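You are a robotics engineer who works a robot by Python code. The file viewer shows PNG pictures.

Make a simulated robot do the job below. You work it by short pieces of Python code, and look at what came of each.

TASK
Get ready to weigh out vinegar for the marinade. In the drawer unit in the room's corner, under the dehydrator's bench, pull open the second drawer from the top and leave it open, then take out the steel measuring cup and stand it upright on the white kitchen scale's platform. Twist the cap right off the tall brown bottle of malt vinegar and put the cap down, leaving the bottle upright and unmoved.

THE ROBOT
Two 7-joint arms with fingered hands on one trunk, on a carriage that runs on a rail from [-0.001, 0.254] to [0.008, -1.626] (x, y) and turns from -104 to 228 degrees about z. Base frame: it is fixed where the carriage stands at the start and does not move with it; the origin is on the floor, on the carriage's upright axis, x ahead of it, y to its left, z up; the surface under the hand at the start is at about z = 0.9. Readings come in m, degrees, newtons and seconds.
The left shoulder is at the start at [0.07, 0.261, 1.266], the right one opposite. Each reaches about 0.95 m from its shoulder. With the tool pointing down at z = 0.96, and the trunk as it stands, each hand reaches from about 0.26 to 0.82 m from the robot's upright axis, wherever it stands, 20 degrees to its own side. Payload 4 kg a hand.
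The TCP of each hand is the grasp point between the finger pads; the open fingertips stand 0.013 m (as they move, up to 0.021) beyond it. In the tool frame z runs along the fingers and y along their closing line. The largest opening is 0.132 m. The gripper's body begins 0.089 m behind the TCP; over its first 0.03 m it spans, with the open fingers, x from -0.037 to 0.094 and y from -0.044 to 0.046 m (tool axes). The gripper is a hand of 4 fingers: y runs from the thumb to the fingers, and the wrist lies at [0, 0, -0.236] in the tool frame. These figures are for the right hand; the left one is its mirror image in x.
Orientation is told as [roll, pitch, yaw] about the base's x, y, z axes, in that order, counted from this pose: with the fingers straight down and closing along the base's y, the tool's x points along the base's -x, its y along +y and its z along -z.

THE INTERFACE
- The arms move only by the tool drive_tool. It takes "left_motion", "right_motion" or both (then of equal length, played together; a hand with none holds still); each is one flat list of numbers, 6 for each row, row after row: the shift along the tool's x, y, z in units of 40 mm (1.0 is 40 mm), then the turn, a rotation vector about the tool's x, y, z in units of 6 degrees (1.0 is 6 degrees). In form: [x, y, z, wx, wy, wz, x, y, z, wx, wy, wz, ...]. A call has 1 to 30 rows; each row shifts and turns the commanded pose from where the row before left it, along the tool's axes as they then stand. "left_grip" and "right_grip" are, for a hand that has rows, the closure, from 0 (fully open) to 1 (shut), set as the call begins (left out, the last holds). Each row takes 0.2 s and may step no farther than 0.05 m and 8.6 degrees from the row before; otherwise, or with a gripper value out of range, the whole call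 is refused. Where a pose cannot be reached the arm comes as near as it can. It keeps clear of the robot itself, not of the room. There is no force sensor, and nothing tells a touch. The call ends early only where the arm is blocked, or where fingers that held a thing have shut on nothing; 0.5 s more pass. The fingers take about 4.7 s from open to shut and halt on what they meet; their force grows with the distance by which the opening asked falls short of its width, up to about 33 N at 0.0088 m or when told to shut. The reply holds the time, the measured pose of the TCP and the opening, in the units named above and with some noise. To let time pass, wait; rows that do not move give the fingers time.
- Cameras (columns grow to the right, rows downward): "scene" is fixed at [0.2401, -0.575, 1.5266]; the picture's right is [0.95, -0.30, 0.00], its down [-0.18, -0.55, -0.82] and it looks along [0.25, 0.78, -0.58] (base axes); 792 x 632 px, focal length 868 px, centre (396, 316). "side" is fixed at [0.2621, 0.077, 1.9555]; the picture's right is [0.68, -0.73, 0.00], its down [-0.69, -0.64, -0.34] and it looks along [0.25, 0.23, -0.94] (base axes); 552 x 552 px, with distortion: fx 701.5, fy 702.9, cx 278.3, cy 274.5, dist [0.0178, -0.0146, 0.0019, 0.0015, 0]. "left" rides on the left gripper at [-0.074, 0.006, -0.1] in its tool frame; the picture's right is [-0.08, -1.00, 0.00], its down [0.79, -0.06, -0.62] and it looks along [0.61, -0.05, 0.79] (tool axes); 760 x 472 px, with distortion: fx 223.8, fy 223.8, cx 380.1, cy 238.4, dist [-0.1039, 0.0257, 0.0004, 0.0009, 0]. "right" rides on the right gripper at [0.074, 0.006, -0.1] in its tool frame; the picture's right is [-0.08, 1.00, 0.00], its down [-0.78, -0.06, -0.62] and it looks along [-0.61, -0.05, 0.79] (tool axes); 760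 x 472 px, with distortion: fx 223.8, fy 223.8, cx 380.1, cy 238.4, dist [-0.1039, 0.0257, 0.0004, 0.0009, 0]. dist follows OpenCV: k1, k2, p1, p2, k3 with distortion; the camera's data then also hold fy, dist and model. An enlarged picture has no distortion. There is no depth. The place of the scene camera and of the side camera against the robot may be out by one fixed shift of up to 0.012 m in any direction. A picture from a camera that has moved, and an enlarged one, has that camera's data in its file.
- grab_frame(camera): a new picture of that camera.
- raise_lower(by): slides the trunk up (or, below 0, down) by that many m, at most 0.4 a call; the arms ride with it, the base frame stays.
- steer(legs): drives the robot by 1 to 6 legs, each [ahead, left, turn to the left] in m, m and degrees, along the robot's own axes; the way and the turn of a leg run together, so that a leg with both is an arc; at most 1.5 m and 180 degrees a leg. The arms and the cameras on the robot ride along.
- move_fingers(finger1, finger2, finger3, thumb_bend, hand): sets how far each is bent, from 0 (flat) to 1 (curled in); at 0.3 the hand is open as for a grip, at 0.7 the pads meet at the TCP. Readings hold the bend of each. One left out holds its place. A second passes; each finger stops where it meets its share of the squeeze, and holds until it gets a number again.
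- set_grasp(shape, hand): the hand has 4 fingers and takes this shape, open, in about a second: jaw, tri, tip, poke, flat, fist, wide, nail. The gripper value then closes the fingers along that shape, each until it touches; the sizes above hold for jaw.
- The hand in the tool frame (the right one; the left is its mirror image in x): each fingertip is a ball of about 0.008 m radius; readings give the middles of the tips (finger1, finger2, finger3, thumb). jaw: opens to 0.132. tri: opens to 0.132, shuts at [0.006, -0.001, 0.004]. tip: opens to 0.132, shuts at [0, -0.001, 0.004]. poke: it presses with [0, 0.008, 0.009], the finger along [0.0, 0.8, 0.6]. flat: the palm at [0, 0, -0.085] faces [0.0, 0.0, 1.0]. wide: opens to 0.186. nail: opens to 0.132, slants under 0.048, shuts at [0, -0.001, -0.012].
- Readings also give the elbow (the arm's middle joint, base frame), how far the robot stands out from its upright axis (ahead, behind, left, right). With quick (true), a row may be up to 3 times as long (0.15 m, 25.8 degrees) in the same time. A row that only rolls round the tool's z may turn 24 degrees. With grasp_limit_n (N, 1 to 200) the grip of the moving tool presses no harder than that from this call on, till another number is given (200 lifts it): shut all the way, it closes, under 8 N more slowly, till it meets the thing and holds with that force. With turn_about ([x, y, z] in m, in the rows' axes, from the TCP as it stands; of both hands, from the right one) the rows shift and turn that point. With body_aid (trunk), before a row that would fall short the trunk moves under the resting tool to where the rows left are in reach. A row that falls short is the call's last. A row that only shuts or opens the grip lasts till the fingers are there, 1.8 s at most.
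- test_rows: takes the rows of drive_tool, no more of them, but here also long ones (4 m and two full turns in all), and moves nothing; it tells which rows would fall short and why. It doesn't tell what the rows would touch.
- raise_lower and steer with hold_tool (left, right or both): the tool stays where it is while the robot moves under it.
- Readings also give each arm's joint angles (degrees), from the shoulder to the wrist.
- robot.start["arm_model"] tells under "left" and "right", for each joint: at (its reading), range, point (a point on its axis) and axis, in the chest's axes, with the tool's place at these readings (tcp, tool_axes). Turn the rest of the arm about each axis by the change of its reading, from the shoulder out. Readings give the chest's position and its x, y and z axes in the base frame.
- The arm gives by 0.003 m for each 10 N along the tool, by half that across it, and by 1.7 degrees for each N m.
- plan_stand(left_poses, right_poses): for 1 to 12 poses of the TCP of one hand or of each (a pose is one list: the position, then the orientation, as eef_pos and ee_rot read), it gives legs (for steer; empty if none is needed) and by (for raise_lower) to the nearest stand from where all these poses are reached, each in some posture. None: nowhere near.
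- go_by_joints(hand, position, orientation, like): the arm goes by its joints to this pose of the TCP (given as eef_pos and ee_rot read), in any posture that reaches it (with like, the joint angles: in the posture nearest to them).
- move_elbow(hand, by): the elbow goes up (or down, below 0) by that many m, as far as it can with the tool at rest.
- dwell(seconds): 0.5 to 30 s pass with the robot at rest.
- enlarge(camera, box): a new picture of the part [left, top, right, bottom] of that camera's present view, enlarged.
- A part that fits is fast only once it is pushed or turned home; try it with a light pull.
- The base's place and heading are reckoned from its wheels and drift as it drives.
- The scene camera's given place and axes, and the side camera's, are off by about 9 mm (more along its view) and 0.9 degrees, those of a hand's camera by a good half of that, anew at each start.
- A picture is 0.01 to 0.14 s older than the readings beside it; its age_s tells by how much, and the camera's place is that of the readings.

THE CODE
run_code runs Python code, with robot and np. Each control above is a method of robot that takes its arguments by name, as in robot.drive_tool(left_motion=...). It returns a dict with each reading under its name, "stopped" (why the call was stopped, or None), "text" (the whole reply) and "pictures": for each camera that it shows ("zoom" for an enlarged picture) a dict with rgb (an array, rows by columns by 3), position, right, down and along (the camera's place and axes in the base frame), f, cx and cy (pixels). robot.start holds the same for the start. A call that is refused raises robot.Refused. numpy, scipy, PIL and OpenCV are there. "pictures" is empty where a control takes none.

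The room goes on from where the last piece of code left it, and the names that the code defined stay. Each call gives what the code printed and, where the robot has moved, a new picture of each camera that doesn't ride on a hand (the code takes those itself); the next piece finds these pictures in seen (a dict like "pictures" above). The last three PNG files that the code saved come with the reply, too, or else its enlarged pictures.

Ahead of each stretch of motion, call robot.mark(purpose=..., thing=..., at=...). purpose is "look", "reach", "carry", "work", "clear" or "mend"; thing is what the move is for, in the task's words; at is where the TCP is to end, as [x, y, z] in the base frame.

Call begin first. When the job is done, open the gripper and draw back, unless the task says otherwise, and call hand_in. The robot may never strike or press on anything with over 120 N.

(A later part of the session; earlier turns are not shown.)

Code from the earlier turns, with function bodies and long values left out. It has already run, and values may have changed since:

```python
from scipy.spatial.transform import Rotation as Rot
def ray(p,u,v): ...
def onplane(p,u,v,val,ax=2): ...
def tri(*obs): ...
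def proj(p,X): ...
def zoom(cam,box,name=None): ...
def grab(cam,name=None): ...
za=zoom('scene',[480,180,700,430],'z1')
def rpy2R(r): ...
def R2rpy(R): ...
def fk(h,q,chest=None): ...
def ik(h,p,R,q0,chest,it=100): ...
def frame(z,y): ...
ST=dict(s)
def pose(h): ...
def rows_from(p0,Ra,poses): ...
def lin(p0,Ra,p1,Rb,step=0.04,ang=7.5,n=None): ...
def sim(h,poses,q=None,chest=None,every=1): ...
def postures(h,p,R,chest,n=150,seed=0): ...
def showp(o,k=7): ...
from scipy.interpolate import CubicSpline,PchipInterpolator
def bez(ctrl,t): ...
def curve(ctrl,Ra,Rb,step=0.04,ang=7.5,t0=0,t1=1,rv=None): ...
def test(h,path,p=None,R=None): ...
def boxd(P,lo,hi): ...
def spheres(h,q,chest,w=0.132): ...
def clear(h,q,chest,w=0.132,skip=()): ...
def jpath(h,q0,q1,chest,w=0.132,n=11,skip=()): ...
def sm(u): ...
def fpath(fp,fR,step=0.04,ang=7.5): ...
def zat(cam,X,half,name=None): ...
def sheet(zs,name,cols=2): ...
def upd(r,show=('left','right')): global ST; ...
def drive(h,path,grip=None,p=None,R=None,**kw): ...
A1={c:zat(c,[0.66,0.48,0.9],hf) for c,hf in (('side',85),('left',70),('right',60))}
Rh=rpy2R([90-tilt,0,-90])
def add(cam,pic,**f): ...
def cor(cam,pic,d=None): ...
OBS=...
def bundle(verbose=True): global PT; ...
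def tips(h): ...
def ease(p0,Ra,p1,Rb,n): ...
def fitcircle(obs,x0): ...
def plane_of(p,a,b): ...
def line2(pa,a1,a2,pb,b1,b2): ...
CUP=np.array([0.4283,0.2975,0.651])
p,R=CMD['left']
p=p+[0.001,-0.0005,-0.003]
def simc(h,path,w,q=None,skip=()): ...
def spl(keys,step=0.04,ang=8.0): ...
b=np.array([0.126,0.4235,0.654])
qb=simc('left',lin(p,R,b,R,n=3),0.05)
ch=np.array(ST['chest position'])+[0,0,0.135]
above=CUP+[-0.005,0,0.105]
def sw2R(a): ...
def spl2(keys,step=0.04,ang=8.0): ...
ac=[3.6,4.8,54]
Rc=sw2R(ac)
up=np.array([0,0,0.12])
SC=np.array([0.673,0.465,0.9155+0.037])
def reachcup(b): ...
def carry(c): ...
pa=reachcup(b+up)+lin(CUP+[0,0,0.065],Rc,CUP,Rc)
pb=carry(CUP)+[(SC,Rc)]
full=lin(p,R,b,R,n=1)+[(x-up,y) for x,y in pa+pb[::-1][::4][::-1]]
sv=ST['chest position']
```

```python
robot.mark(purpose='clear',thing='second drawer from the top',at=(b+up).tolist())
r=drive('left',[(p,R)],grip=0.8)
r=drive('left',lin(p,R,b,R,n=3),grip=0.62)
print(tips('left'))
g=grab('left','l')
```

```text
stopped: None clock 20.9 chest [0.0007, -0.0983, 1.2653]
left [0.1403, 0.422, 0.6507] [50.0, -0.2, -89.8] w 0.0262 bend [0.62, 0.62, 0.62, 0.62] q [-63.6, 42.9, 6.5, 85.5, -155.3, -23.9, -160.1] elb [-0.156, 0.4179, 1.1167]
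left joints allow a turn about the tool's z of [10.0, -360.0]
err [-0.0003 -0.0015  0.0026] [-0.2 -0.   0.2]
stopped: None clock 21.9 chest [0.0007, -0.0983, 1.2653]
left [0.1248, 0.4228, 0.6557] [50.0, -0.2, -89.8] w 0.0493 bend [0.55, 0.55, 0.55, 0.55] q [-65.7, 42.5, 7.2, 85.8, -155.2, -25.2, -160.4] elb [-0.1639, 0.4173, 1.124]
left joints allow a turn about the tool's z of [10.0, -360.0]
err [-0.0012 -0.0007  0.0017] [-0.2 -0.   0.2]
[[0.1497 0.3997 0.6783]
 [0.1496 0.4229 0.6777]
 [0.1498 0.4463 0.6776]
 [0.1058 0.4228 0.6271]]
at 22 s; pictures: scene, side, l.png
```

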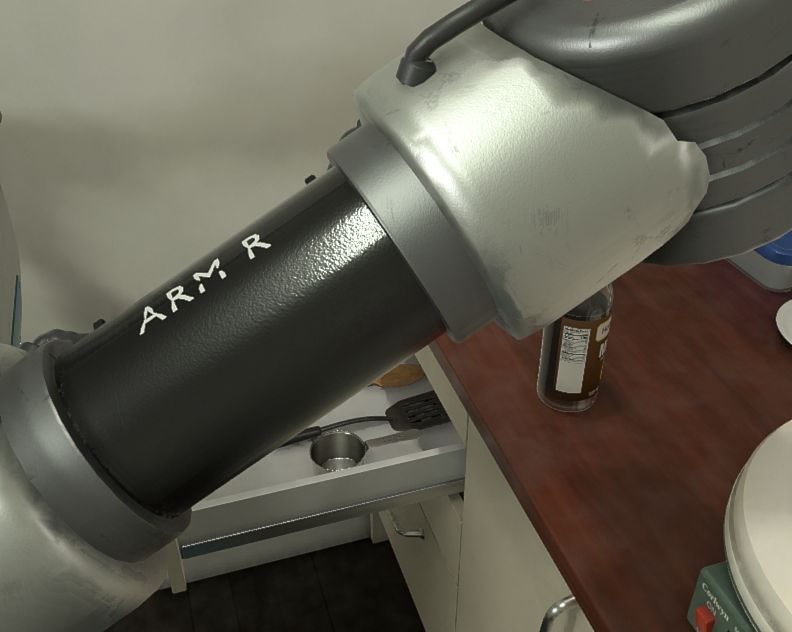

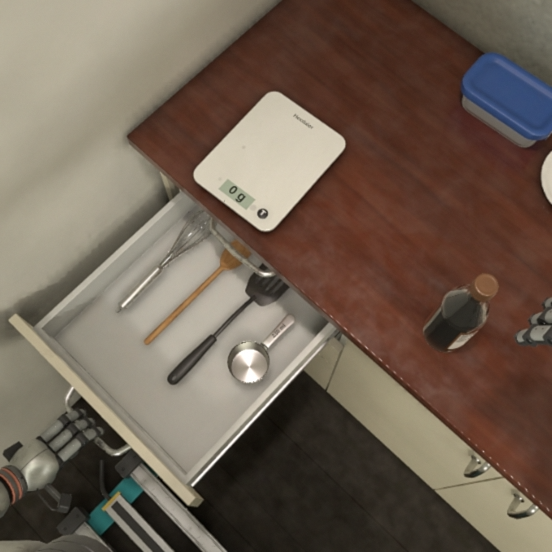

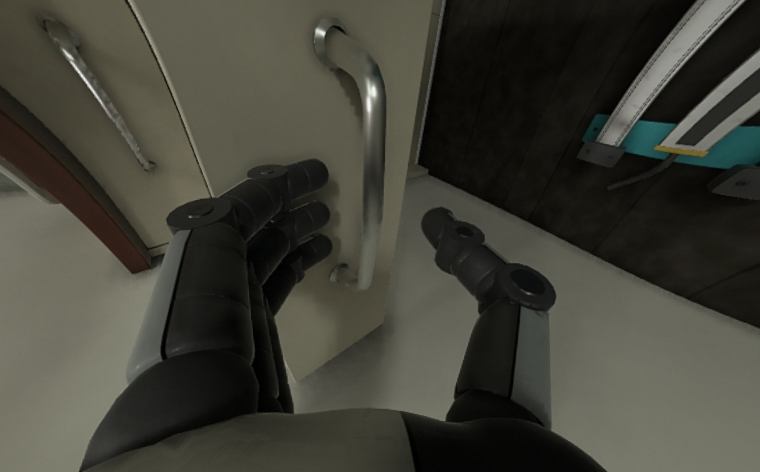

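```python
r=upd(robot.raise_lower(by=0.12));CMD={}
p,R=pose('left')
pa=reachcup(p)
t=robot.test_rows(left_motion=rows_from(p,R,pa+[(CUP,Rc)]));print(t['text'])
if t['text'].startswith('every'):
    robot.mark(purpose='reach',thing='steel measuring cup',at=CUP.tolist())
    r=drive('left',pa,grip=0.25,grasp_limit_n=12)
    g=grab('left','l');D1=zoom('side',[195,295,315,415],'z1');D2=zoom('scene',[250,335,450,495],'z2')
```

```text
stopped: None clock 23.9 chest [0.0017, -0.0989, 1.3843]
left [0.1255, 0.4235, 0.7769] [50.0, -0.2, -89.8] w 0.0497 bend [0.55, 0.55, 0.55, 0.55] q [-66.0, 42.4, 7.7, 86.2, -155.7, -25.1, -160.0] elb [-0.1647, 0.4172, 1.2477]
right [0.5761, -0.0658, 1.4129] [-0.1, 0.0, -0.2] w 0.1319 bend [0.3, 0.3, 0.3, 0.3] q [116.7, 3.0, -83.7, 73.5, 114.1, -104.1, -14.9] elb [0.4031, -0.348, 1.5558]
every row is in reach
left fingertips at the last pose, as now bent (base frame): [[0.416, 0.335, 0.649], [0.402, 0.316, 0.646], [0.389, 0.298, 0.644], [0.457, 0.276, 0.647]]
stopped: None clock 28.5 chest [0.0028, -0.0992, 1.3861]
left [0.4269, 0.2959, 0.7155] [0.1, -6.1, 54.0] w 0.0972 bend [0.4, 0.4, 0.4, 0.41] q [0.4, 30.7, -10.9, 79.8, -154.3, 73.0, -30.4] elb [0.1048, 0.3454, 1.0654]
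left joints allow a turn about the tool's z of [170.0, -210.0]
err [-0.0014 -0.0016 -0.0005] [0.2 0.1 0. ]
at 28 s; pictures: scene, side, l.png, z1.png, z2.png
```

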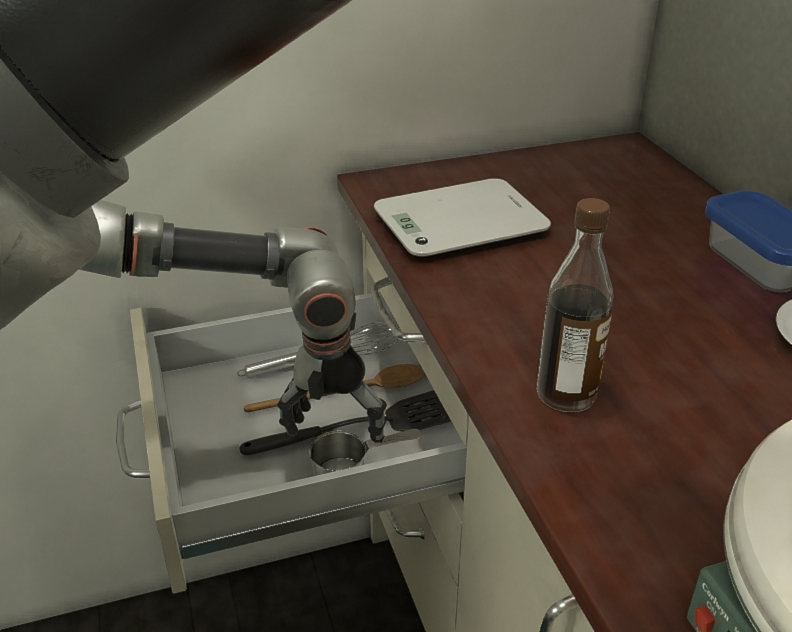

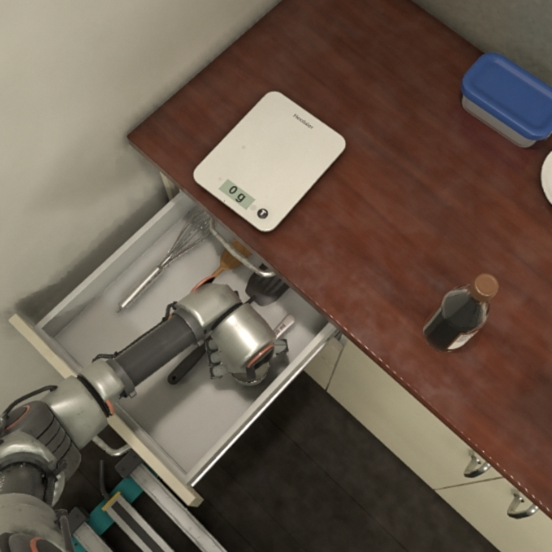

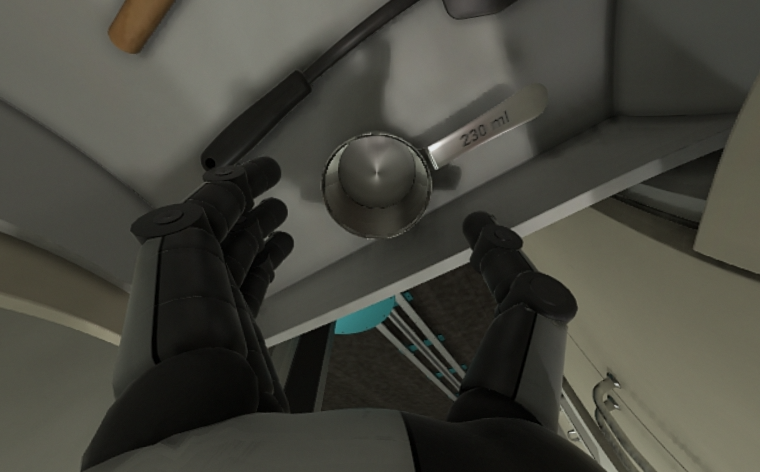

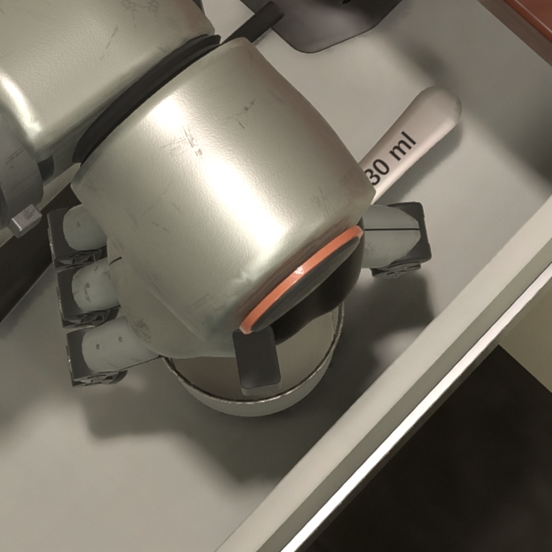

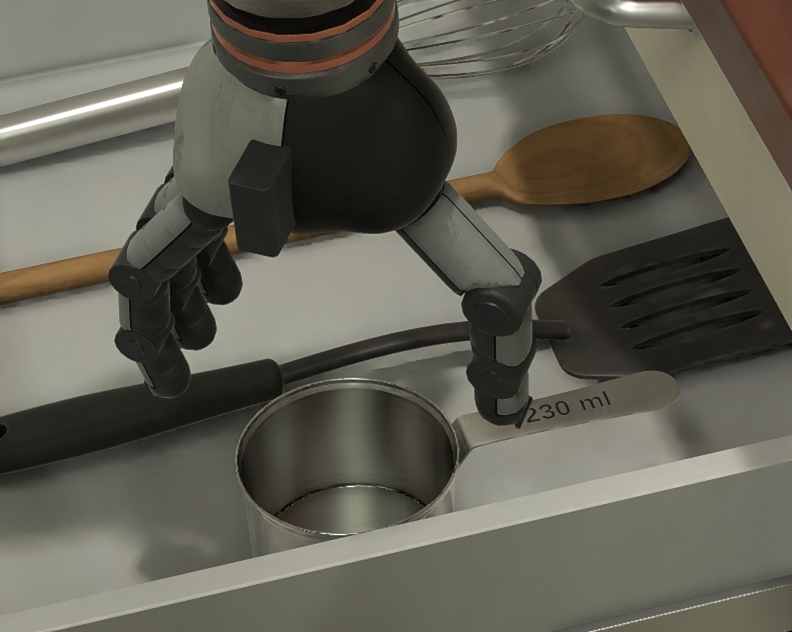

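```python
gl=cor('left',g)
print(fitcircle([(gl,[(320,185),(433,185),(375,131),(378,239)]),(cor('scene',D2),[(236,460),(460,450),(350,377),(346,537)])],[0.43,0.3,0.67,0.04]))
print(onplane(gl,377,172,0.617), proj(cor('scene',D2),tips('left')),proj(gl,tips('left')))
print(tips('left'))
print(onplane(gl,270,336,0.691),onplane(gl,600,188,0.691))
```

```text
(array([0.4289, 0.2975, 0.6656, 0.0404]), np.float64(0.001050883274953375))
[0.4299 0.2979 0.617 ] [[216.0449 285.9587]
 [190.616  331.1767]
 [163.6544 376.2385]
 [499.9818 402.5286]] [[261.9027 177.2366]
 [271.3485 217.3385]
 [278.6174 249.8015]
 [476.6432 231.0762]]
[[0.3947 0.3485 0.7119]
 [0.3812 0.3296 0.7102]
 [0.3675 0.3111 0.7089]
 [0.4749 0.2609 0.7106]]
[0.2669 0.2366 0.691 ] [0.5594 0.2332 0.691 ]
at 28 s; pictures: none, as the robot has not moved
```

```python
CUP=np.array([0.429,0.298,0.651]);CMD={}
p,R=pose('left')
robot.mark(purpose='reach',thing='steel measuring cup',at=CUP.tolist())
r=drive('left',ease(p,R,CUP,Rc,4))
if r['stopped'] is None and np.linalg.norm(pose('left')[0]-CUP)<0.004:
    r=drive('left',[(CUP,Rc)],grip=1,grasp_limit_n=12)
print(tips('left'))
g=grab('left','l');D2=zoom('scene',[250,335,450,495],'z2')
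```

```text
stopped: None clock 29.6 chest [0.0024, -0.0995, 1.3859]
left [0.4321, 0.2977, 0.6502] [0.0, -6.1, 53.8] w 0.0972 bend [0.4, 0.4, 0.4, 0.41] q [6.4, 29.9, -20.0, 63.3, -151.6, 60.2, -30.8] elb [0.1359, 0.3402, 1.0618]
left joints allow a turn about the tool's z of [160.0, -210.0]
err [ 0.0031 -0.0003 -0.0008] [ 0.1  0.  -0.2]
stopped: None clock 32.4 chest [0.001, -0.0998, 1.3861]
left [0.4321, 0.2979, 0.6505] [-0.1, -6.1, 53.9] w 0.0656 bend [0.55, 0.5, 0.53, 0.48] q [6.3, 29.9, -20.0, 63.4, -151.7, 60.3, -30.7] elb [0.1359, 0.3402, 1.0618]
left joints allow a turn about the tool's z of [160.0, -210.0]
err [ 0.0031 -0.0001 -0.0005] [ 0.1 -0.1 -0.1]
[[0.4185 0.3365 0.6482]
 [0.3997 0.3227 0.645 ]
 [0.3896 0.3012 0.6431]
 [0.4697 0.2711 0.6467]]
at 32 s; pictures: scene, side, l.png, z2.png
```

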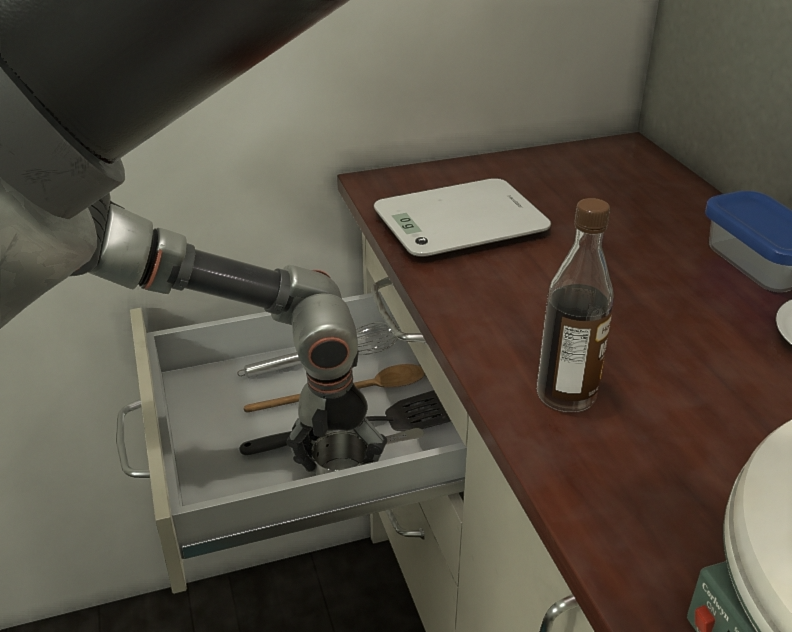

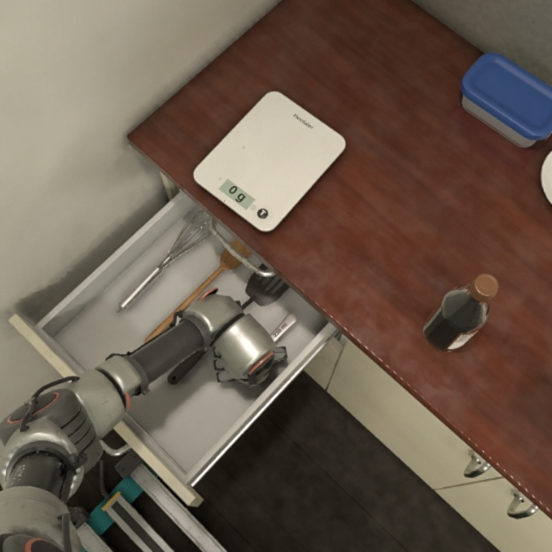

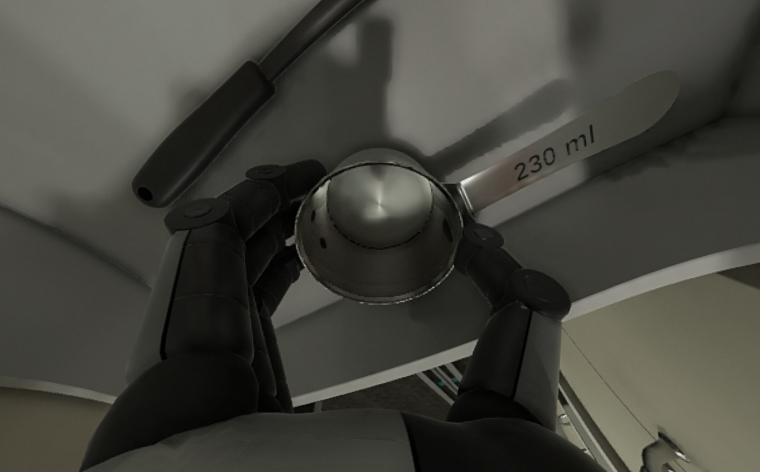

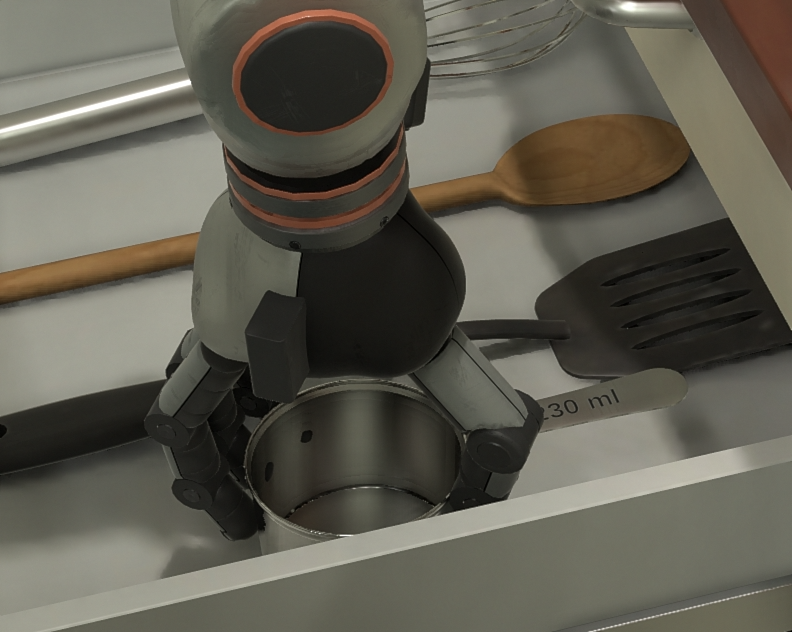

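```python
p,R=pose('left');CMD={};gcup=g;zg=p[2]
pb=carry(p)
test('left',pb+[(SC,Rc)])
robot.mark(purpose='carry',thing='steel measuring cup',at=SC.tolist())
r=drive('left',[(p+[0,0,0.008],Rc)]+pb)
g=grab('left','l');D2=zoom('scene',[370,130,570,290],'z2')
```

```text
23 1 every row is in reach
stopped: None clock 37.5 chest [0.0015, -0.0999, 1.386]
left [0.669, 0.4668, 0.9772] [0.1, -5.9, 53.6] w 0.0655 bend [0.55, 0.5, 0.53, 0.48] q [53.8, 39.4, -23.2, 39.1, -142.1, 86.4, -53.7] elb [0.3256, 0.3879, 1.2343]
left joints allow a turn about the tool's z of [120.0, -230.0]
err [-0.004   0.0018 -0.0003] [ 0.   0.2 -0.4]
at 37 s; pictures: scene, side, l.png, z2.png
```

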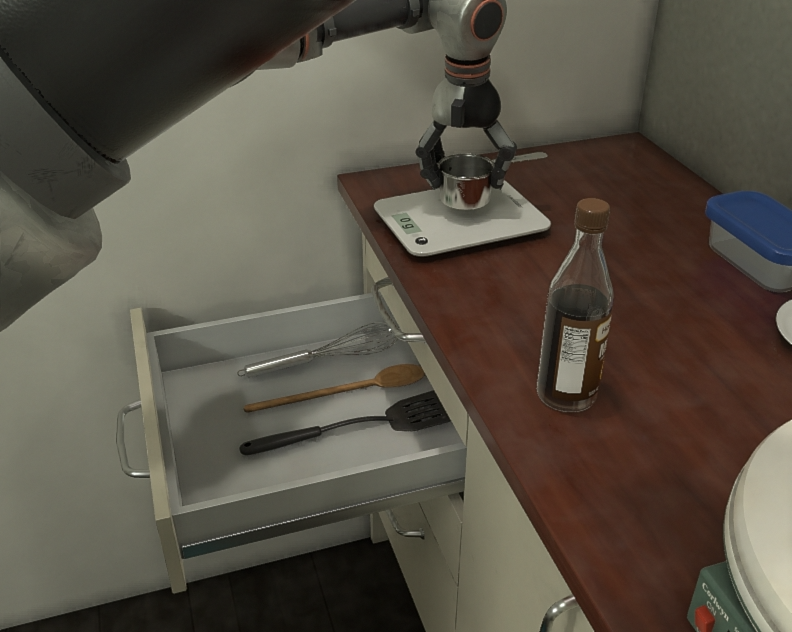

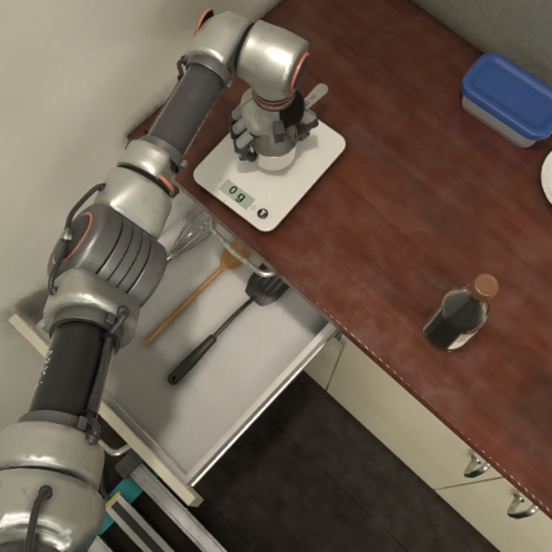

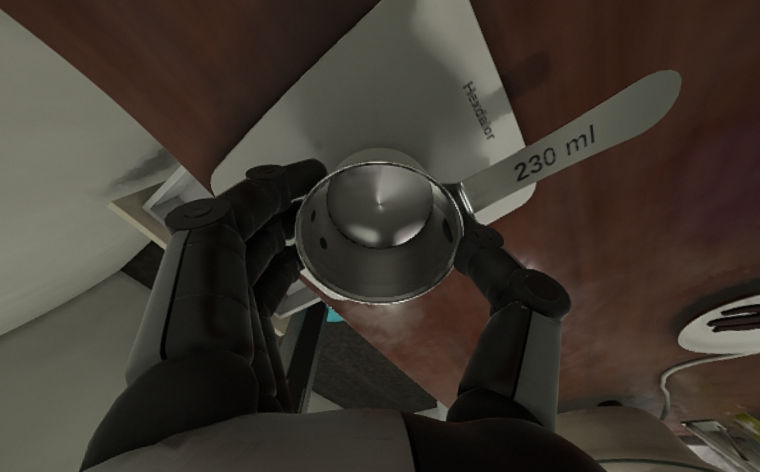

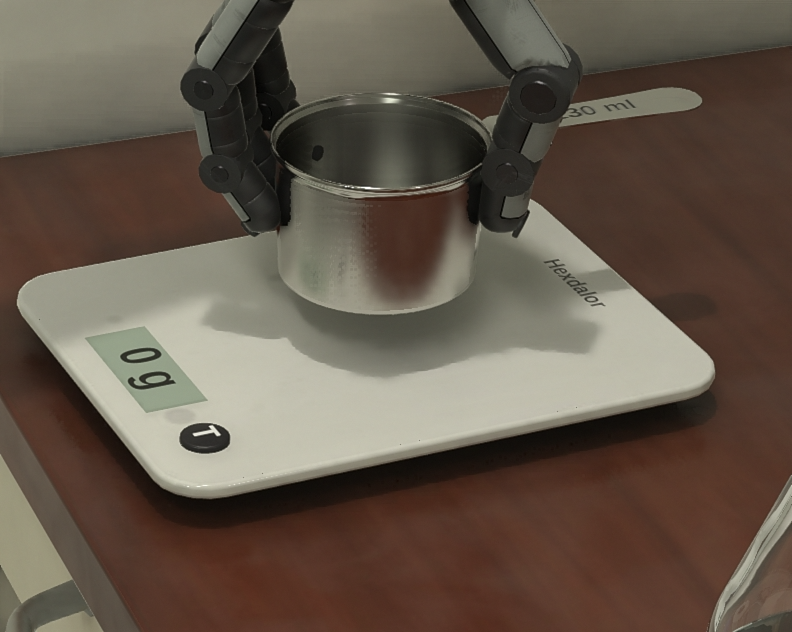

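```python
p,R=pose('left');CMD={}
print(tri((cor('left',g),468,87),(cor('scene',D2),553,265),(cor('right',A1['right']),348,393)))
T=np.array([0.676,0.467,0.9505])
robot.mark(purpose='carry',thing='steel measuring cup',at=T.tolist())
r=drive('left',[(p+(T-p)*np.array([min(1,u*1.3),min(1,u*1.3),u]),R) for u in (0.3,0.6,0.8,0.92,1)])
D2=zoom('scene',[370,130,570,290],'z2')
```

```text
(array([0.7569, 0.493 , 0.9151]), [0.0006, 0.0005, 0.0009])
stopped: None clock 38.8 chest [-0.0001, -0.0989, 1.3868]
left [0.6786, 0.4661, 0.9531] [0.0, -6.1, 53.7] w 0.0655 bend [0.55, 0.5, 0.53, 0.48] q [55.6, 36.7, -23.5, 31.2, -143.7, 81.1, -56.1] elb [0.3411, 0.3766, 1.2366]
left joints allow a turn about the tool's z of [120.0, -230.0]
err [ 0.0026 -0.0009  0.0026] [ 0.1 -0.2  0.1]
at 39 s; pictures: scene, side, z2.png
```

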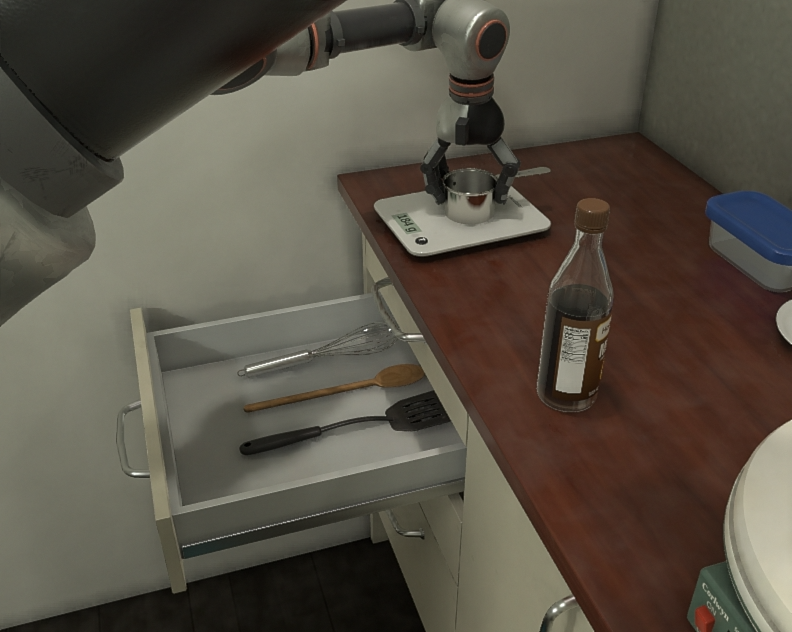

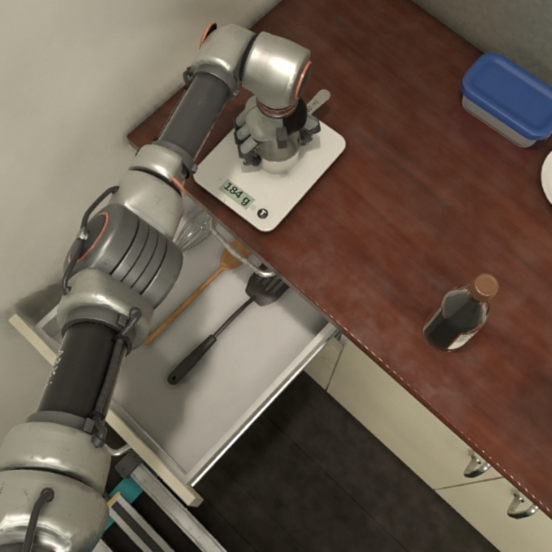

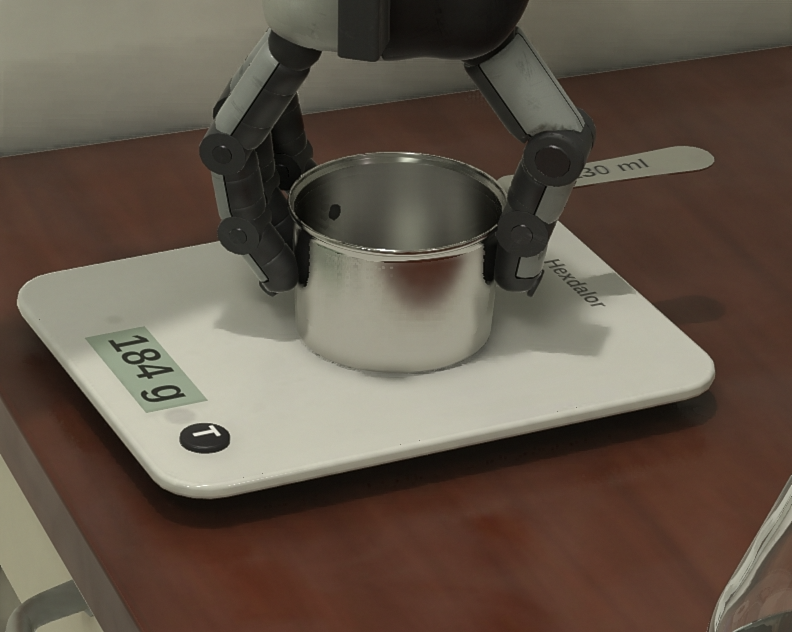

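```python
E1=zoom('scene',[555,185,635,249],'z1');e1=cor('scene',E1);zs=cor('scene',za)
BT=PT['cap'].copy()
def axis_pt(p,u,v):
    o,d=ray(p,u,v);t=((BT[:2]-o[:2])@d[:2])/(d[:2]@d[:2]);X=o+d*t
    return round(float(np.cross(d[:2]/np.linalg.norm(d[:2]),X[:2]-BT[:2])),4),round(float(X[2]),4)
for uv in [(360,85),(444,90),(358,110),(440,116),(359,150),(426,155),(293,275),(455,290),(262,535),(417,550),(277,400),(441,400)]:print(uv,axis_pt(zs,*uv))
print(onplane(zs,338,587,0.9))
ch=ST['chest position']
print('left cap');showp(postures('left',[0.641,0.068,1.13],rpy2R([0,0,0]),ch,n=40),4)
print('left cap up');showp(postures('left',[0.641,0.068,1.19],rpy2R([0,0,0]),ch,n=40),4)
print('right cap');showp(postures('right',[0.641,0.068,1.13],rpy2R([0,0,0]),ch,n=40),4)
def hold(h,az,tilt):
    az,t=np.radians([az,tilt]);z=[np.cos(az)*np.cos(t),np.sin(az)*np.cos(t),-np.sin(t)];y=np.array([-np.sin(az),np.cos(az),0])
    return frame(z,y if h=='left' else -y)
for az in (30,60):
    print('right hold',az);showp(postures('right',[0.641,0.068,0.99],hold('right',az,15),ch,n=40),4)
print('left hold');showp(postures('left',[0.641,0.068,0.99],hold('left',-50,15),ch,n=40),4)
```

```text
(360, 85) (0.0153, 1.1248)
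(444, 90) (-0.0158, 1.1267)
(358, 110) (0.0148, 1.114)
(440, 116) (-0.0158, 1.1155)
(359, 150) (0.0124, 1.0967)
(426, 155) (-0.0129, 1.098)
(293, 275) (0.0319, 1.0363)
(455, 290) (-0.032, 1.0392)
(262, 535) (0.0321, 0.8989)
(417, 550) (-0.0344, 0.9041)
(277, 400) (0.0325, 0.9731)
(441, 400) (-0.0338, 0.985)
[0.6282 0.041  0.9   ]
left cap
   [ 116.   16. -147.   73.  -44.   58.  -61.] [0.41 0.25 1.52] 0
   [ 112.   20. -138.   71.  -54.   63.  -56.] [0.41 0.27 1.5 ] 9
   [  78.   27.  -71.   69. -105.   99.  -50.] [0.41 0.3  1.32] 16
   [  66.   21.  -46.   71. -125.  112.  -56.] [0.4  0.28 1.26] 3
   [  63.   19.  -40.   72. -131.  115.  -58.] [0.4  0.26 1.25] 0
   [ 116.   19. -132.   92.  118.  -59.  146.] [0.4  0.26 1.53] 15
   [ 109.   24. -121.   93.  108.  -67.  151.] [0.41 0.29 1.49] 21
   [  75.   28.  -72.   93.   77. -101.  152.] [0.4  0.31 1.31] 14
left cap up
   [ 122.   16. -147.   73.  -41.   63.  -62.] [0.39 0.25 1.56] 0
   [ 119.   19. -141.   72.  -47.   66.  -59.] [0.4  0.26 1.54] 6
   [ 89.  28. -82.  69. -93.  97. -49.] [0.41 0.31 1.39] 18
   [  74.   22.  -51.   70. -118.  114.  -54.] [0.42 0.28 1.31] 1
   [  73.   22.  -49.   70. -120.  115.  -54.] [0.41 0.28 1.3 ] 0
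   [ 120.   20. -129.   92.  121.  -65.  145.] [0.39 0.27 1.55] 18
   [ 117.   23. -123.   92.  115.  -69.  147.] [0.39 0.28 1.53] 24
   [  76.   26.  -64.   93.   78. -110.  152.] [0.41 0.3  1.32] 5
right cap
right hold 30
   [ 29.   0. -53.  82. 160.  34. -45.] [ 0.27 -0.34  1.07] 4
   [ 23.  -4. -43.  81. 164.  29. -60.] [ 0.24 -0.32  1.05] 0
   [   9.  -20.  -16.   74. -164.   17. -124.] [ 0.16 -0.22  1.05] 0
   [   9.  -20.  -16.   74. -164.   17. -124.] [ 0.16 -0.22  1.05] 0
   [   9.  -20.  -16.   74. -164.   17. -124.] [ 0.16 -0.22  1.05] 0
   [  60.    2. -117.   71.  -31.  -51. -149.] [ 0.39 -0.35  1.19] 23
   [  59.    2. -116.   71.  -32.  -51. -150.] [ 0.38 -0.35  1.19] 22
   [ 29.  -1. -69.  68. -49. -32. 172.] [ 0.26 -0.32  1.07] 0
   [ 29.  -1. -69.  68. -49. -32. 172.] [ 0.26 -0.32  1.07] 0
   [ 29.  -1. -69.  68. -49. -32. 172.] [ 0.26 -0.32  1.07] 0
right hold 60
   [ 61.  11. -92.  75. 164.   7.  -8.] [ 0.39 -0.4   1.21] 0
   [ 61.  11. -92.  75. 164.   7.  -8.] [ 0.39 -0.4   1.21] 0
   [ 61.  11. -92.  75. 164.   7.  -8.] [ 0.39 -0.4   1.21] 0
   [ 39.   8. -74.  64. -35.   4. 166.] [ 0.31 -0.38  1.1 ] 6
   [  33.    3.  -55.   59.  -76.   17. -170.] [ 0.29 -0.36  1.08] 2
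   [  32.    3.  -53.   59.  -78.   18. -169.] [ 0.28 -0.35  1.08] 3
   [  24.   -6.  -31.   59. -100.   31. -168.] [ 0.25 -0.31  1.06] 4
   [  77.    1. -135.   59.  -81.  -30.  -86.] [ 0.43 -0.35  1.28] 12
   [  59.   11.  -88.   68. -164.   -0.  -43.] [ 0.39 -0.4   1.2 ] 0
   [  59.   11.  -88.   68. -164.   -0.  -43.] [ 0.39 -0.4   1.2 ] 0
   [ 16. -23. -14.  80.  41. -50.  30.] [ 0.19 -0.21  1.07] 0
left hold
   [ 21.  40. -49.  82. -39.  19. 168.] [0.2  0.38 1.11] 4
   [ 20.  39. -45.  81. -45.  21. 172.] [0.19 0.38 1.11] 0
   [ 20.  39. -45.  81. -45.  21. 172.] [0.19 0.38 1.11] 0
   [  10.   19.  -10.   78.  -86.   45. -171.] [0.16 0.28 1.05] 1
   [  10.   16.   -5.   78.  -91.   49. -171.] [0.16 0.26 1.04] 1
   [  83.   39. -140.   78. -101.  -40.  -79.] [0.37 0.38 1.33] 7
   [  55.   50.  -85.   86. -164.  -13.  -41.] [0.29 0.43 1.24] 0
   [ 48.  51. -75.  93. 164.  -7. -13.] [0.27 0.43 1.22] 0
   [  8.  12.  -4. 101.  68. -54.  36.] [0.15 0.24 1.03] 35
   [ 86. -16. 137.  83. -32. -96. -54.] [0.43 0.08 1.34] 7
at 39 s; pictures: z1.png
```

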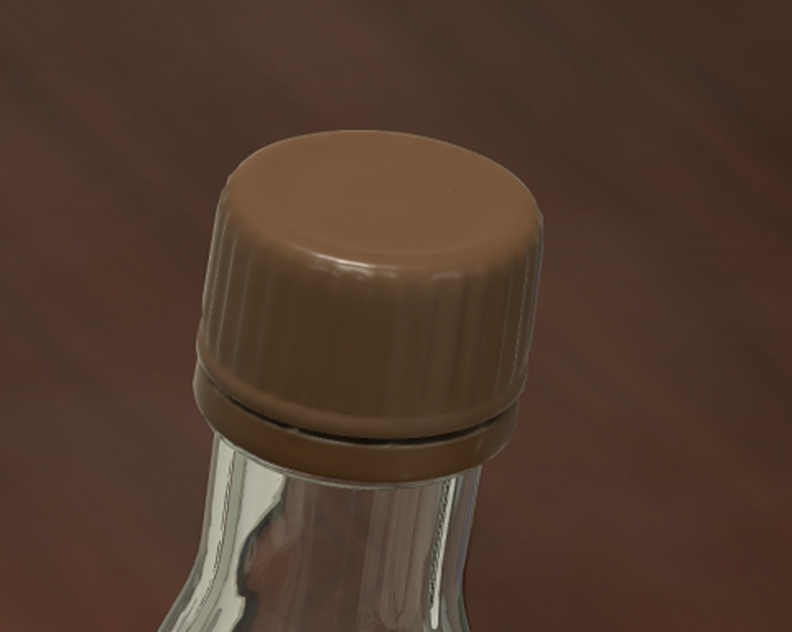

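```python
def front_z(p,u,v,r):
    o,d=ray(p,u,v);a=d[:2]@d[:2];bq=2*d[:2]@(o[:2]-BT[:2]);c=(o[:2]-BT[:2])@(o[:2]-BT[:2])-r*r
    return (o+d*(-bq-np.sqrt(bq*bq-4*a*c))/(2*a))[2]
print('cap bottom',front_z(e1,362,438,0.0157),'band bottom',front_z(e1,355,487,0.0155),'top',axis_pt(e1,388,193))
HB=np.array([0.641,0.068,0.985]);CP=np.array([0.641,0.068,1.130])
pr,Rr=pose('right');pl,Rl=pose('left')
def lean(az,l,tw): return [l*np.cos(np.radians(az)),l*np.sin(np.radians(az)),tw]
def rpath(az,tilt):
    Rb=hold('right',az,tilt);preb=HB-Rb[:,2]*0.085
    assert np.abs(sw2R(lean(az,90-tilt,az-180))-Rb).max()<1e-6
    return spl2([(pr,[0,0,0]),([0.55,-0.06,1.25],lean(az,22,(az-180)*0.45)),(preb+[-0.03,-0.025,0.08],lean(az,55,(az-180)*0.85)),(preb,lean(az,90-tilt,az-180))]),Rb
for az,tilt in ((30,15),(45,15),(55,15),(45,25)):
    pth,Rb=rpath(az,tilt);print(az,tilt);test('right',pth+[(HB,Rb)])
    if az==45 and tilt==15:simc('right',pth+[(HB,Rb)],0.11)
lp=spl2([(pl,ac),(pl+[0,0,0.05],ac),([0.665,0.40,1.10],[2,2,15]),([0.645,0.2,1.19],[0,0,-60]),([0.641,0.085,1.19],[0,0,-100]),(CP+[0,0,0.04],[0,0,-110])])
test('left',lp+[(CP,rpy2R([0,0,-110]))]);simc('left',lp,0.08)
```

```text
cap bottom 1.1182550559534747 band bottom 1.1127424836167574 top (-0.0007, 1.1365)
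30 15
23 1 every row is in reach
45 15
21 1 every row is in reach
0 [ 0.571 -0.066  1.394] [ 2. -1. -8.] [116.   6. -85.  80. 113. -99.  -5.] 0.0 [ 0.4  -0.37  1.55] (0.243, 'fing', 'bottle')
1 [ 0.566 -0.065  1.374] [  4.  -2. -15.] [115.   8. -87.  86. 112. -95.   5.] 0.0 [ 0.41 -0.38  1.55] (0.227, 'fing', 'bottle')
2 [ 0.562 -0.065  1.355] [  6.  -3. -23.] [115.  10. -89.  92. 111. -90.  15.] 0.0 [ 0.41 -0.4   1.54] (0.211, 'fing', 'bottle')
3 [ 0.558 -0.064  1.335] [  9.  -2. -30.] [114.  13. -90.  97. 108. -85.  25.] 0.0 [ 0.41 -0.41  1.54] (0.194, 'fing', 'bottle')
4 [ 0.555 -0.064  1.315] [ 12.  -2. -37.] [113.  15. -92. 102. 105. -80.  35.] 0.0 [ 0.41 -0.42  1.53] (0.178, 'fing', 'bottle')
5 [ 0.553 -0.063  1.295] [ 15.  -0. -45.] [113.  16. -95. 107. 101. -75.  45.] 0.0 [ 0.41 -0.43  1.52] (0.162, 'fing', 'bottle')
6 [ 0.551 -0.062  1.275] [ 18.   2. -51.] [111.  18. -97. 111.  96. -71.  55.] 0.0 [ 0.41 -0.45  1.52] (0.147, 'fing', 'bottle')
7 [ 0.55  -0.06   1.255] [ 21.   5. -58.] [110.  19. -99. 115.  89. -67.  66.] 0.0 [ 0.41 -0.45  1.5 ] (0.132, 'fing', 'bottle')
8 [ 0.55  -0.059  1.235] [ 23.   9. -64.] [ 108.   21. -102.  118.   82.  -63.   77.] 0.0 [ 0.41 -0.46  1.49] (0.118, 'fing', 'bottle')
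9 [ 0.55  -0.055  1.215] [ 25.  13. -70.] [ 105.   22. -104.  120.   73.  -60.   88.] 0.0 [ 0.42 -0.47  1.47] (0.104, 'fing', 'bottle')
10 [ 0.55  -0.05   1.196] [ 27.  17. -76.] [ 101.   23. -105.  122.   64.  -59.   99.] 0.0 [ 0.42 -0.48  1.45] (0.091, 'fing', 'bottle')
11 [ 0.551 -0.045  1.176] [ 28.  23. -81.] [  96.   23. -106.  123.   53.  -58.  110.] 0.0 [ 0.42 -0.48  1.42] (0.078, 'fing', 'bottle')
12 [ 0.551 -0.038  1.156] [ 29.  29. -86.] [  90.   24. -106.  123.   43.  -58.  119.] 0.0 [ 0.42 -0.48  1.38] (0.067, 'fing', 'bottle')
13 [ 0.551 -0.031  1.136] [ 29.  35. -91.] [  84.   24. -106.  123.   32.  -58.  127.] 0.0 [ 0.42 -0.49  1.34] (0.057, 'fing', 'bottle')
14 [ 0.552 -0.024  1.116] [ 29.  41. -95.] [  76.   25. -104.  121.   22.  -57.  134.] 0.0 [ 0.41 -0.49  1.3 ] (0.051, 'fing', 'bottle')
15 [ 0.553 -0.017  1.095] [  27.   48. -100.] [  69.   25. -103.  118.   11.  -55.  141.] 0.0 [ 0.39 -0.49  1.25] (0.051, 'fing', 'bottle')
16 [ 0.555 -0.011  1.073] [  25.   55. -106.] [  61.   25. -100.  114.    1.  -51.  147.] 0.0 [ 0.37 -0.49  1.21] (0.051, 'fing', 'bottle')
17 [ 0.562 -0.004  1.051] [  20.   62. -112.] [ 52.  24. -96. 108. -10. -45. 154.] 0.0001 [ 0.35 -0.48  1.17] (0.051, 'fing', 'bottle')
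18 [0.572 0.003 1.029] [  14.   69. -121.] [ 43.  22. -89. 100. -23. -36. 161.] 0.0 [ 0.31 -0.47  1.13] (0.05, 'fing', 'bottle')
19 [0.583 0.01  1.007] [   0.   75. -135.] [ 33.  19. -79.  89. -38. -25. 170.] 0.0 [ 0.27 -0.45  1.09] (0.047, 'fing', 'bottle')
20 [0.641 0.068 0.985] [   0.   75. -135.] [ 34.   5. -72.  68. -44. -14. 172.] 0.0001 [ 0.29 -0.36  1.08] (0.003, 'fing', 'bottle')
55 15
20 1 every row is in reach
45 25
20 1 every row is in reach
24 1 every row is in reach
0 [0.679 0.466 0.992] [-0. -6. 54.] [  57.   39.  -24.   36. -143.   86.  -54.] 0.0001 [0.34 0.38 1.25] (0.053, 'fing', 'scale')
1 [0.678 0.462 1.029] [ 0. -6. 51.] [  58.   40.  -24.   41. -142.   92.  -55.] 0.0 [0.33 0.39 1.25] (0.091, 'fing', 'scale')
2 [0.675 0.45  1.052] [ 1. -5. 43.] [  58.   41.  -25.   45. -140.   96.  -61.] 0.0 [0.33 0.4  1.26] (0.115, 'fing', 'scale')
3 [0.672 0.437 1.067] [ 1. -4. 36.] [  59.   42.  -26.   48. -138.   98.  -66.] 0.0 [0.33 0.4  1.26] (0.13, 'thumb', 'scale')
4 [0.669 0.424 1.08 ] [ 1. -4. 28.] [  59.   42.  -27.   51. -137.  100.  -72.] 0.0 [0.33 0.4  1.26] (0.143, 'thumb', 'scale')
5 [0.667 0.411 1.091] [ 1. -3. 20.] [  59.   42.  -28.   54. -135.  102.  -77.] 0.0 [0.33 0.4  1.27] (0.155, 'thumb', 'scale')
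6 [0.664 0.395 1.104] [ 1. -2. 13.] [  60.   42.  -29.   56. -134.  104.  -82.] 0.0 [0.33 0.4  1.27] (0.168, 'fing', 'scale')
7 [0.662 0.379 1.117] [ 1. -2.  5.] [  61.   42.  -30.   58. -132.  107.  -88.] 0.0 [0.33 0.4  1.27] (0.181, 'fing', 'scale')
8 [0.66 0.36 1.13] [ 1. -1. -3.] [  62.   42.  -31.   61. -131.  109.  -92.] 0.0 [0.34 0.4  1.27] (0.194, 'fing', 'scale')
9 [0.657 0.341 1.142] [  1.  -1. -10.] [  63.   41.  -32.   63. -130.  111.  -97.] 0.0 [0.34 0.4  1.28] (0.177, 'thumb', 'bottle')
10 [0.655 0.32  1.154] [  1.  -1. -18.] [  64.   40.  -33.   65. -128.  112. -102.] 0.0 [0.35 0.39 1.28] (0.159, 'thumb', 'bottle')
11 [0.653 0.298 1.165] [  1.  -0. -26.] [  65.   39.  -34.   66. -127.  114. -107.] 0.0 [0.35 0.38 1.28] (0.141, 'thumb', 'bottle')
12 [0.65  0.277 1.174] [  0.  -0. -33.] [  66.   38.  -36.   68. -126.  115. -111.] 0.0001 [0.36 0.38 1.29] (0.124, 'thumb', 'bottle')
13 [0.649 0.254 1.182] [  0.  -0. -41.] [  68.   38.  -39.   69. -123.  115. -115.] 0.0001 [0.36 0.37 1.29] (0.109, 'thumb', 'bottle')
14 [0.647 0.232 1.187] [  0.  -0. -49.] [  69.   37.  -42.   70. -121.  115. -120.] 0.0001 [0.37 0.37 1.3 ] (0.095, 'thumb', 'bottle')
15 [0.646 0.21  1.19 ] [  0.   0. -56.] [  70.   35.  -43.   71. -119.  115. -124.] 0.0001 [0.38 0.36 1.3 ] (0.081, 'thumb', 'bottle')
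16 [0.644 0.189 1.19 ] [  0.   0. -64.] [  71.   34.  -45.   71. -119.  115. -129.] 0.0 [0.38 0.35 1.3 ] (0.068, 'thumb', 'bottle')
17 [0.643 0.165 1.19 ] [  0.   0. -72.] [  71.   32.  -46.   72. -118.  115. -134.] 0.0 [0.39 0.34 1.3 ] (0.056, 'thumb', 'bottle')
18 [0.642 0.141 1.19 ] [  0.   0. -79.] [  72.   30.  -47.   72. -118.  115. -139.] 0.0 [0.4  0.33 1.3 ] (0.044, 'fing', 'bottle')
19 [0.642 0.118 1.19 ] [  0.   0. -87.] [  72.   27.  -49.   72. -118.  114. -145.] 0.0 [0.4  0.31 1.3 ] (0.037, 'fing', 'bottle')
20 [0.641 0.097 1.19 ] [  0.   0. -95.] [  73.   25.  -50.   71. -117.  114. -150.] 0.0 [0.41 0.3  1.3 ] (0.036, 'fing', 'bottle')
21 [0.641 0.081 1.188] [   0.    0. -102.] [  74.   24.  -51.   71. -117.  113. -157.] 0.0 [0.41 0.29 1.31] (0.033, 'fing', 'bottle')
22 [0.641 0.068 1.17 ] [   0.    0. -110.] [  73.   23.  -53.   70. -117.  111. -163.] 0.0 [0.41 0.28 1.3 ] (0.015, 'fing', 'bottle')
at 39 s; pictures: scene, side
```

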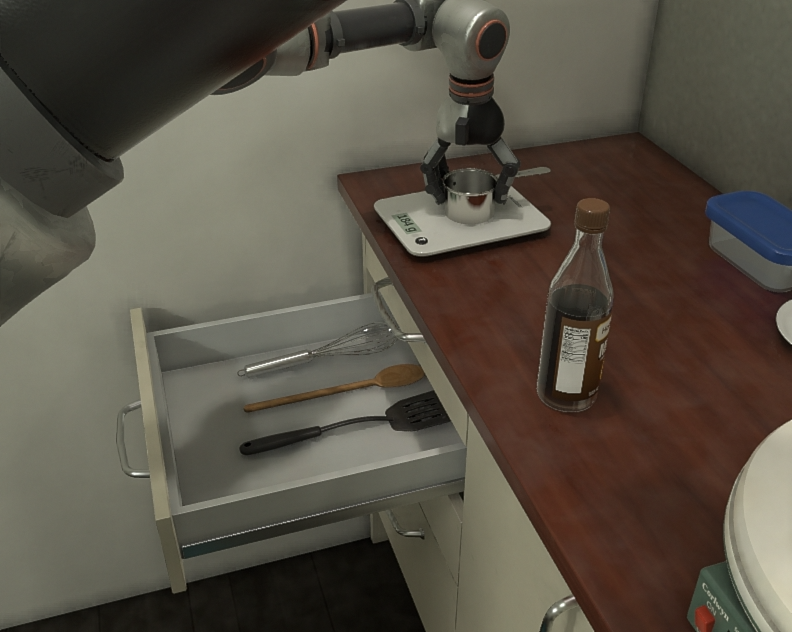

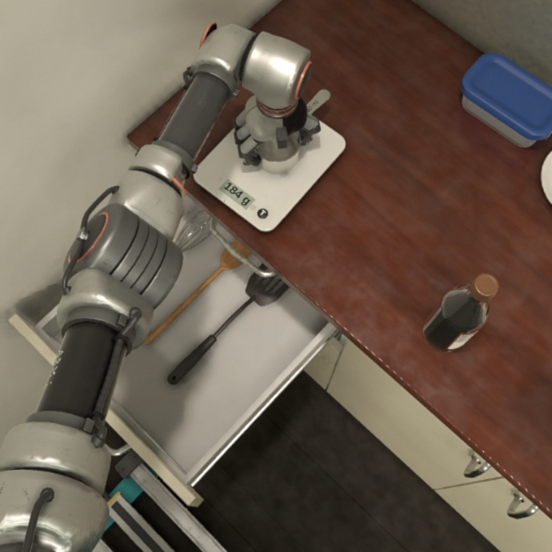

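```python
OBS['dehyd']=([0.56,-0.6,0.9],[0.98,-0.17,1.15])
for az,tilt in ((20,15),(30,15),(30,25),(45,25),(55,10),(55,15),(55,25),(40,8)):
    pth,Rb=rpath(az,tilt);q=ST['right_joint angles'];mc=(9,)
    for pp,RR in pth+lin(pth[-1][0],Rb,HB,Rb,n=4):
        q,e,pts=ik('right',pp,RR,q,ch);mc=min(mc,clear('right',q,ch,0.11,skip=('bottle',))[0])
    print(az,tilt,q.round(0),round(e,4),pts[3].round(2),mc)
```

```text
20 15 [ 22.  -9. -59.  63. -60. -37. 172.] 0.0001 [ 0.22 -0.27  1.06] (0.048, 'fing', 'top')
30 15 [ 28.  -2. -67.  67. -50. -30. 172.] 0.0001 [ 0.25 -0.32  1.06] (0.048, 'fing', 'top')
30 25 [ 44.   3. -88.  75. -22. -45. 172.] 0.0001 [ 0.33 -0.35  1.12] (0.048, 'fing', 'top')
45 25 [ 46.   8. -88.  76. -14. -28. 161.] 0.0 [ 0.34 -0.38  1.13] (0.048, 'fing', 'top')
55 10 [ 30.   3. -64.  67. -16.   1. 134.] 0.0 [ 0.27 -0.35  1.07] (0.011, 'wrist', 'dehyd')
55 15 [ 35.   6. -71.  71. -10.  -7. 137.] 0.0 [ 0.29 -0.37  1.09] (0.011, 'wrist', 'dehyd')
55 25 [ 45.   9. -83.  77.   5. -20. 137.] 0.0 [ 0.34 -0.39  1.13] (0.011, 'wrist', 'dehyd')
40 8 [ 13. -14. -31.  61. -77.   6. 161.] 0.0 [ 0.18 -0.25  1.05] (0.045, 'fore', 'top')
at 39 s; pictures: none, as the robot has not moved
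```

```python
pl,Rl=pose('left');CMD={}
U=pl+[0,-0.003,0.065]
robot.mark(purpose='clear',thing='steel measuring cup',at=U.tolist())
r=drive('left',[(pl,Rl)],grip=0.26)
r=drive('left',[(pl+[0,0,0.015],Rl),(pl+[0,0,0.04],Rl),(U,Rl)])
D2=zoom('scene',[370,130,570,290],'z2')
```

```text
stopped: None clock 40.4 chest [0.0004, -0.0988, 1.3868]
left [0.6789, 0.4651, 0.9517] [-0.1, -6.1, 53.8] w 0.0977 bend [0.41, 0.41, 0.41, 0.41] q [55.5, 36.7, -23.4, 31.3, -143.6, 81.1, -56.0] elb [0.3395, 0.3756, 1.2358]
left joints allow a turn about the tool's z of [120.0, -230.0]
err [ 0.0003 -0.001  -0.0014] [-0.1 -0.1  0.1]
stopped: None clock 41.5 chest [0.0003, -0.099, 1.3868]
left [0.6771, 0.4621, 1.0173] [-0.1, -6.2, 53.8] w 0.0978 bend [0.41, 0.41, 0.41, 0.41] q [56.9, 40.5, -25.1, 41.4, -141.0, 90.1, -52.3] elb [0.3307, 0.3914, 1.2532]
left joints allow a turn about the tool's z of [120.0, -230.0]
err [-0.0015 -0.001  -0.0008] [ 0.  -0.1  0.1]
at 41 s; pictures: scene, side, z2.png
```

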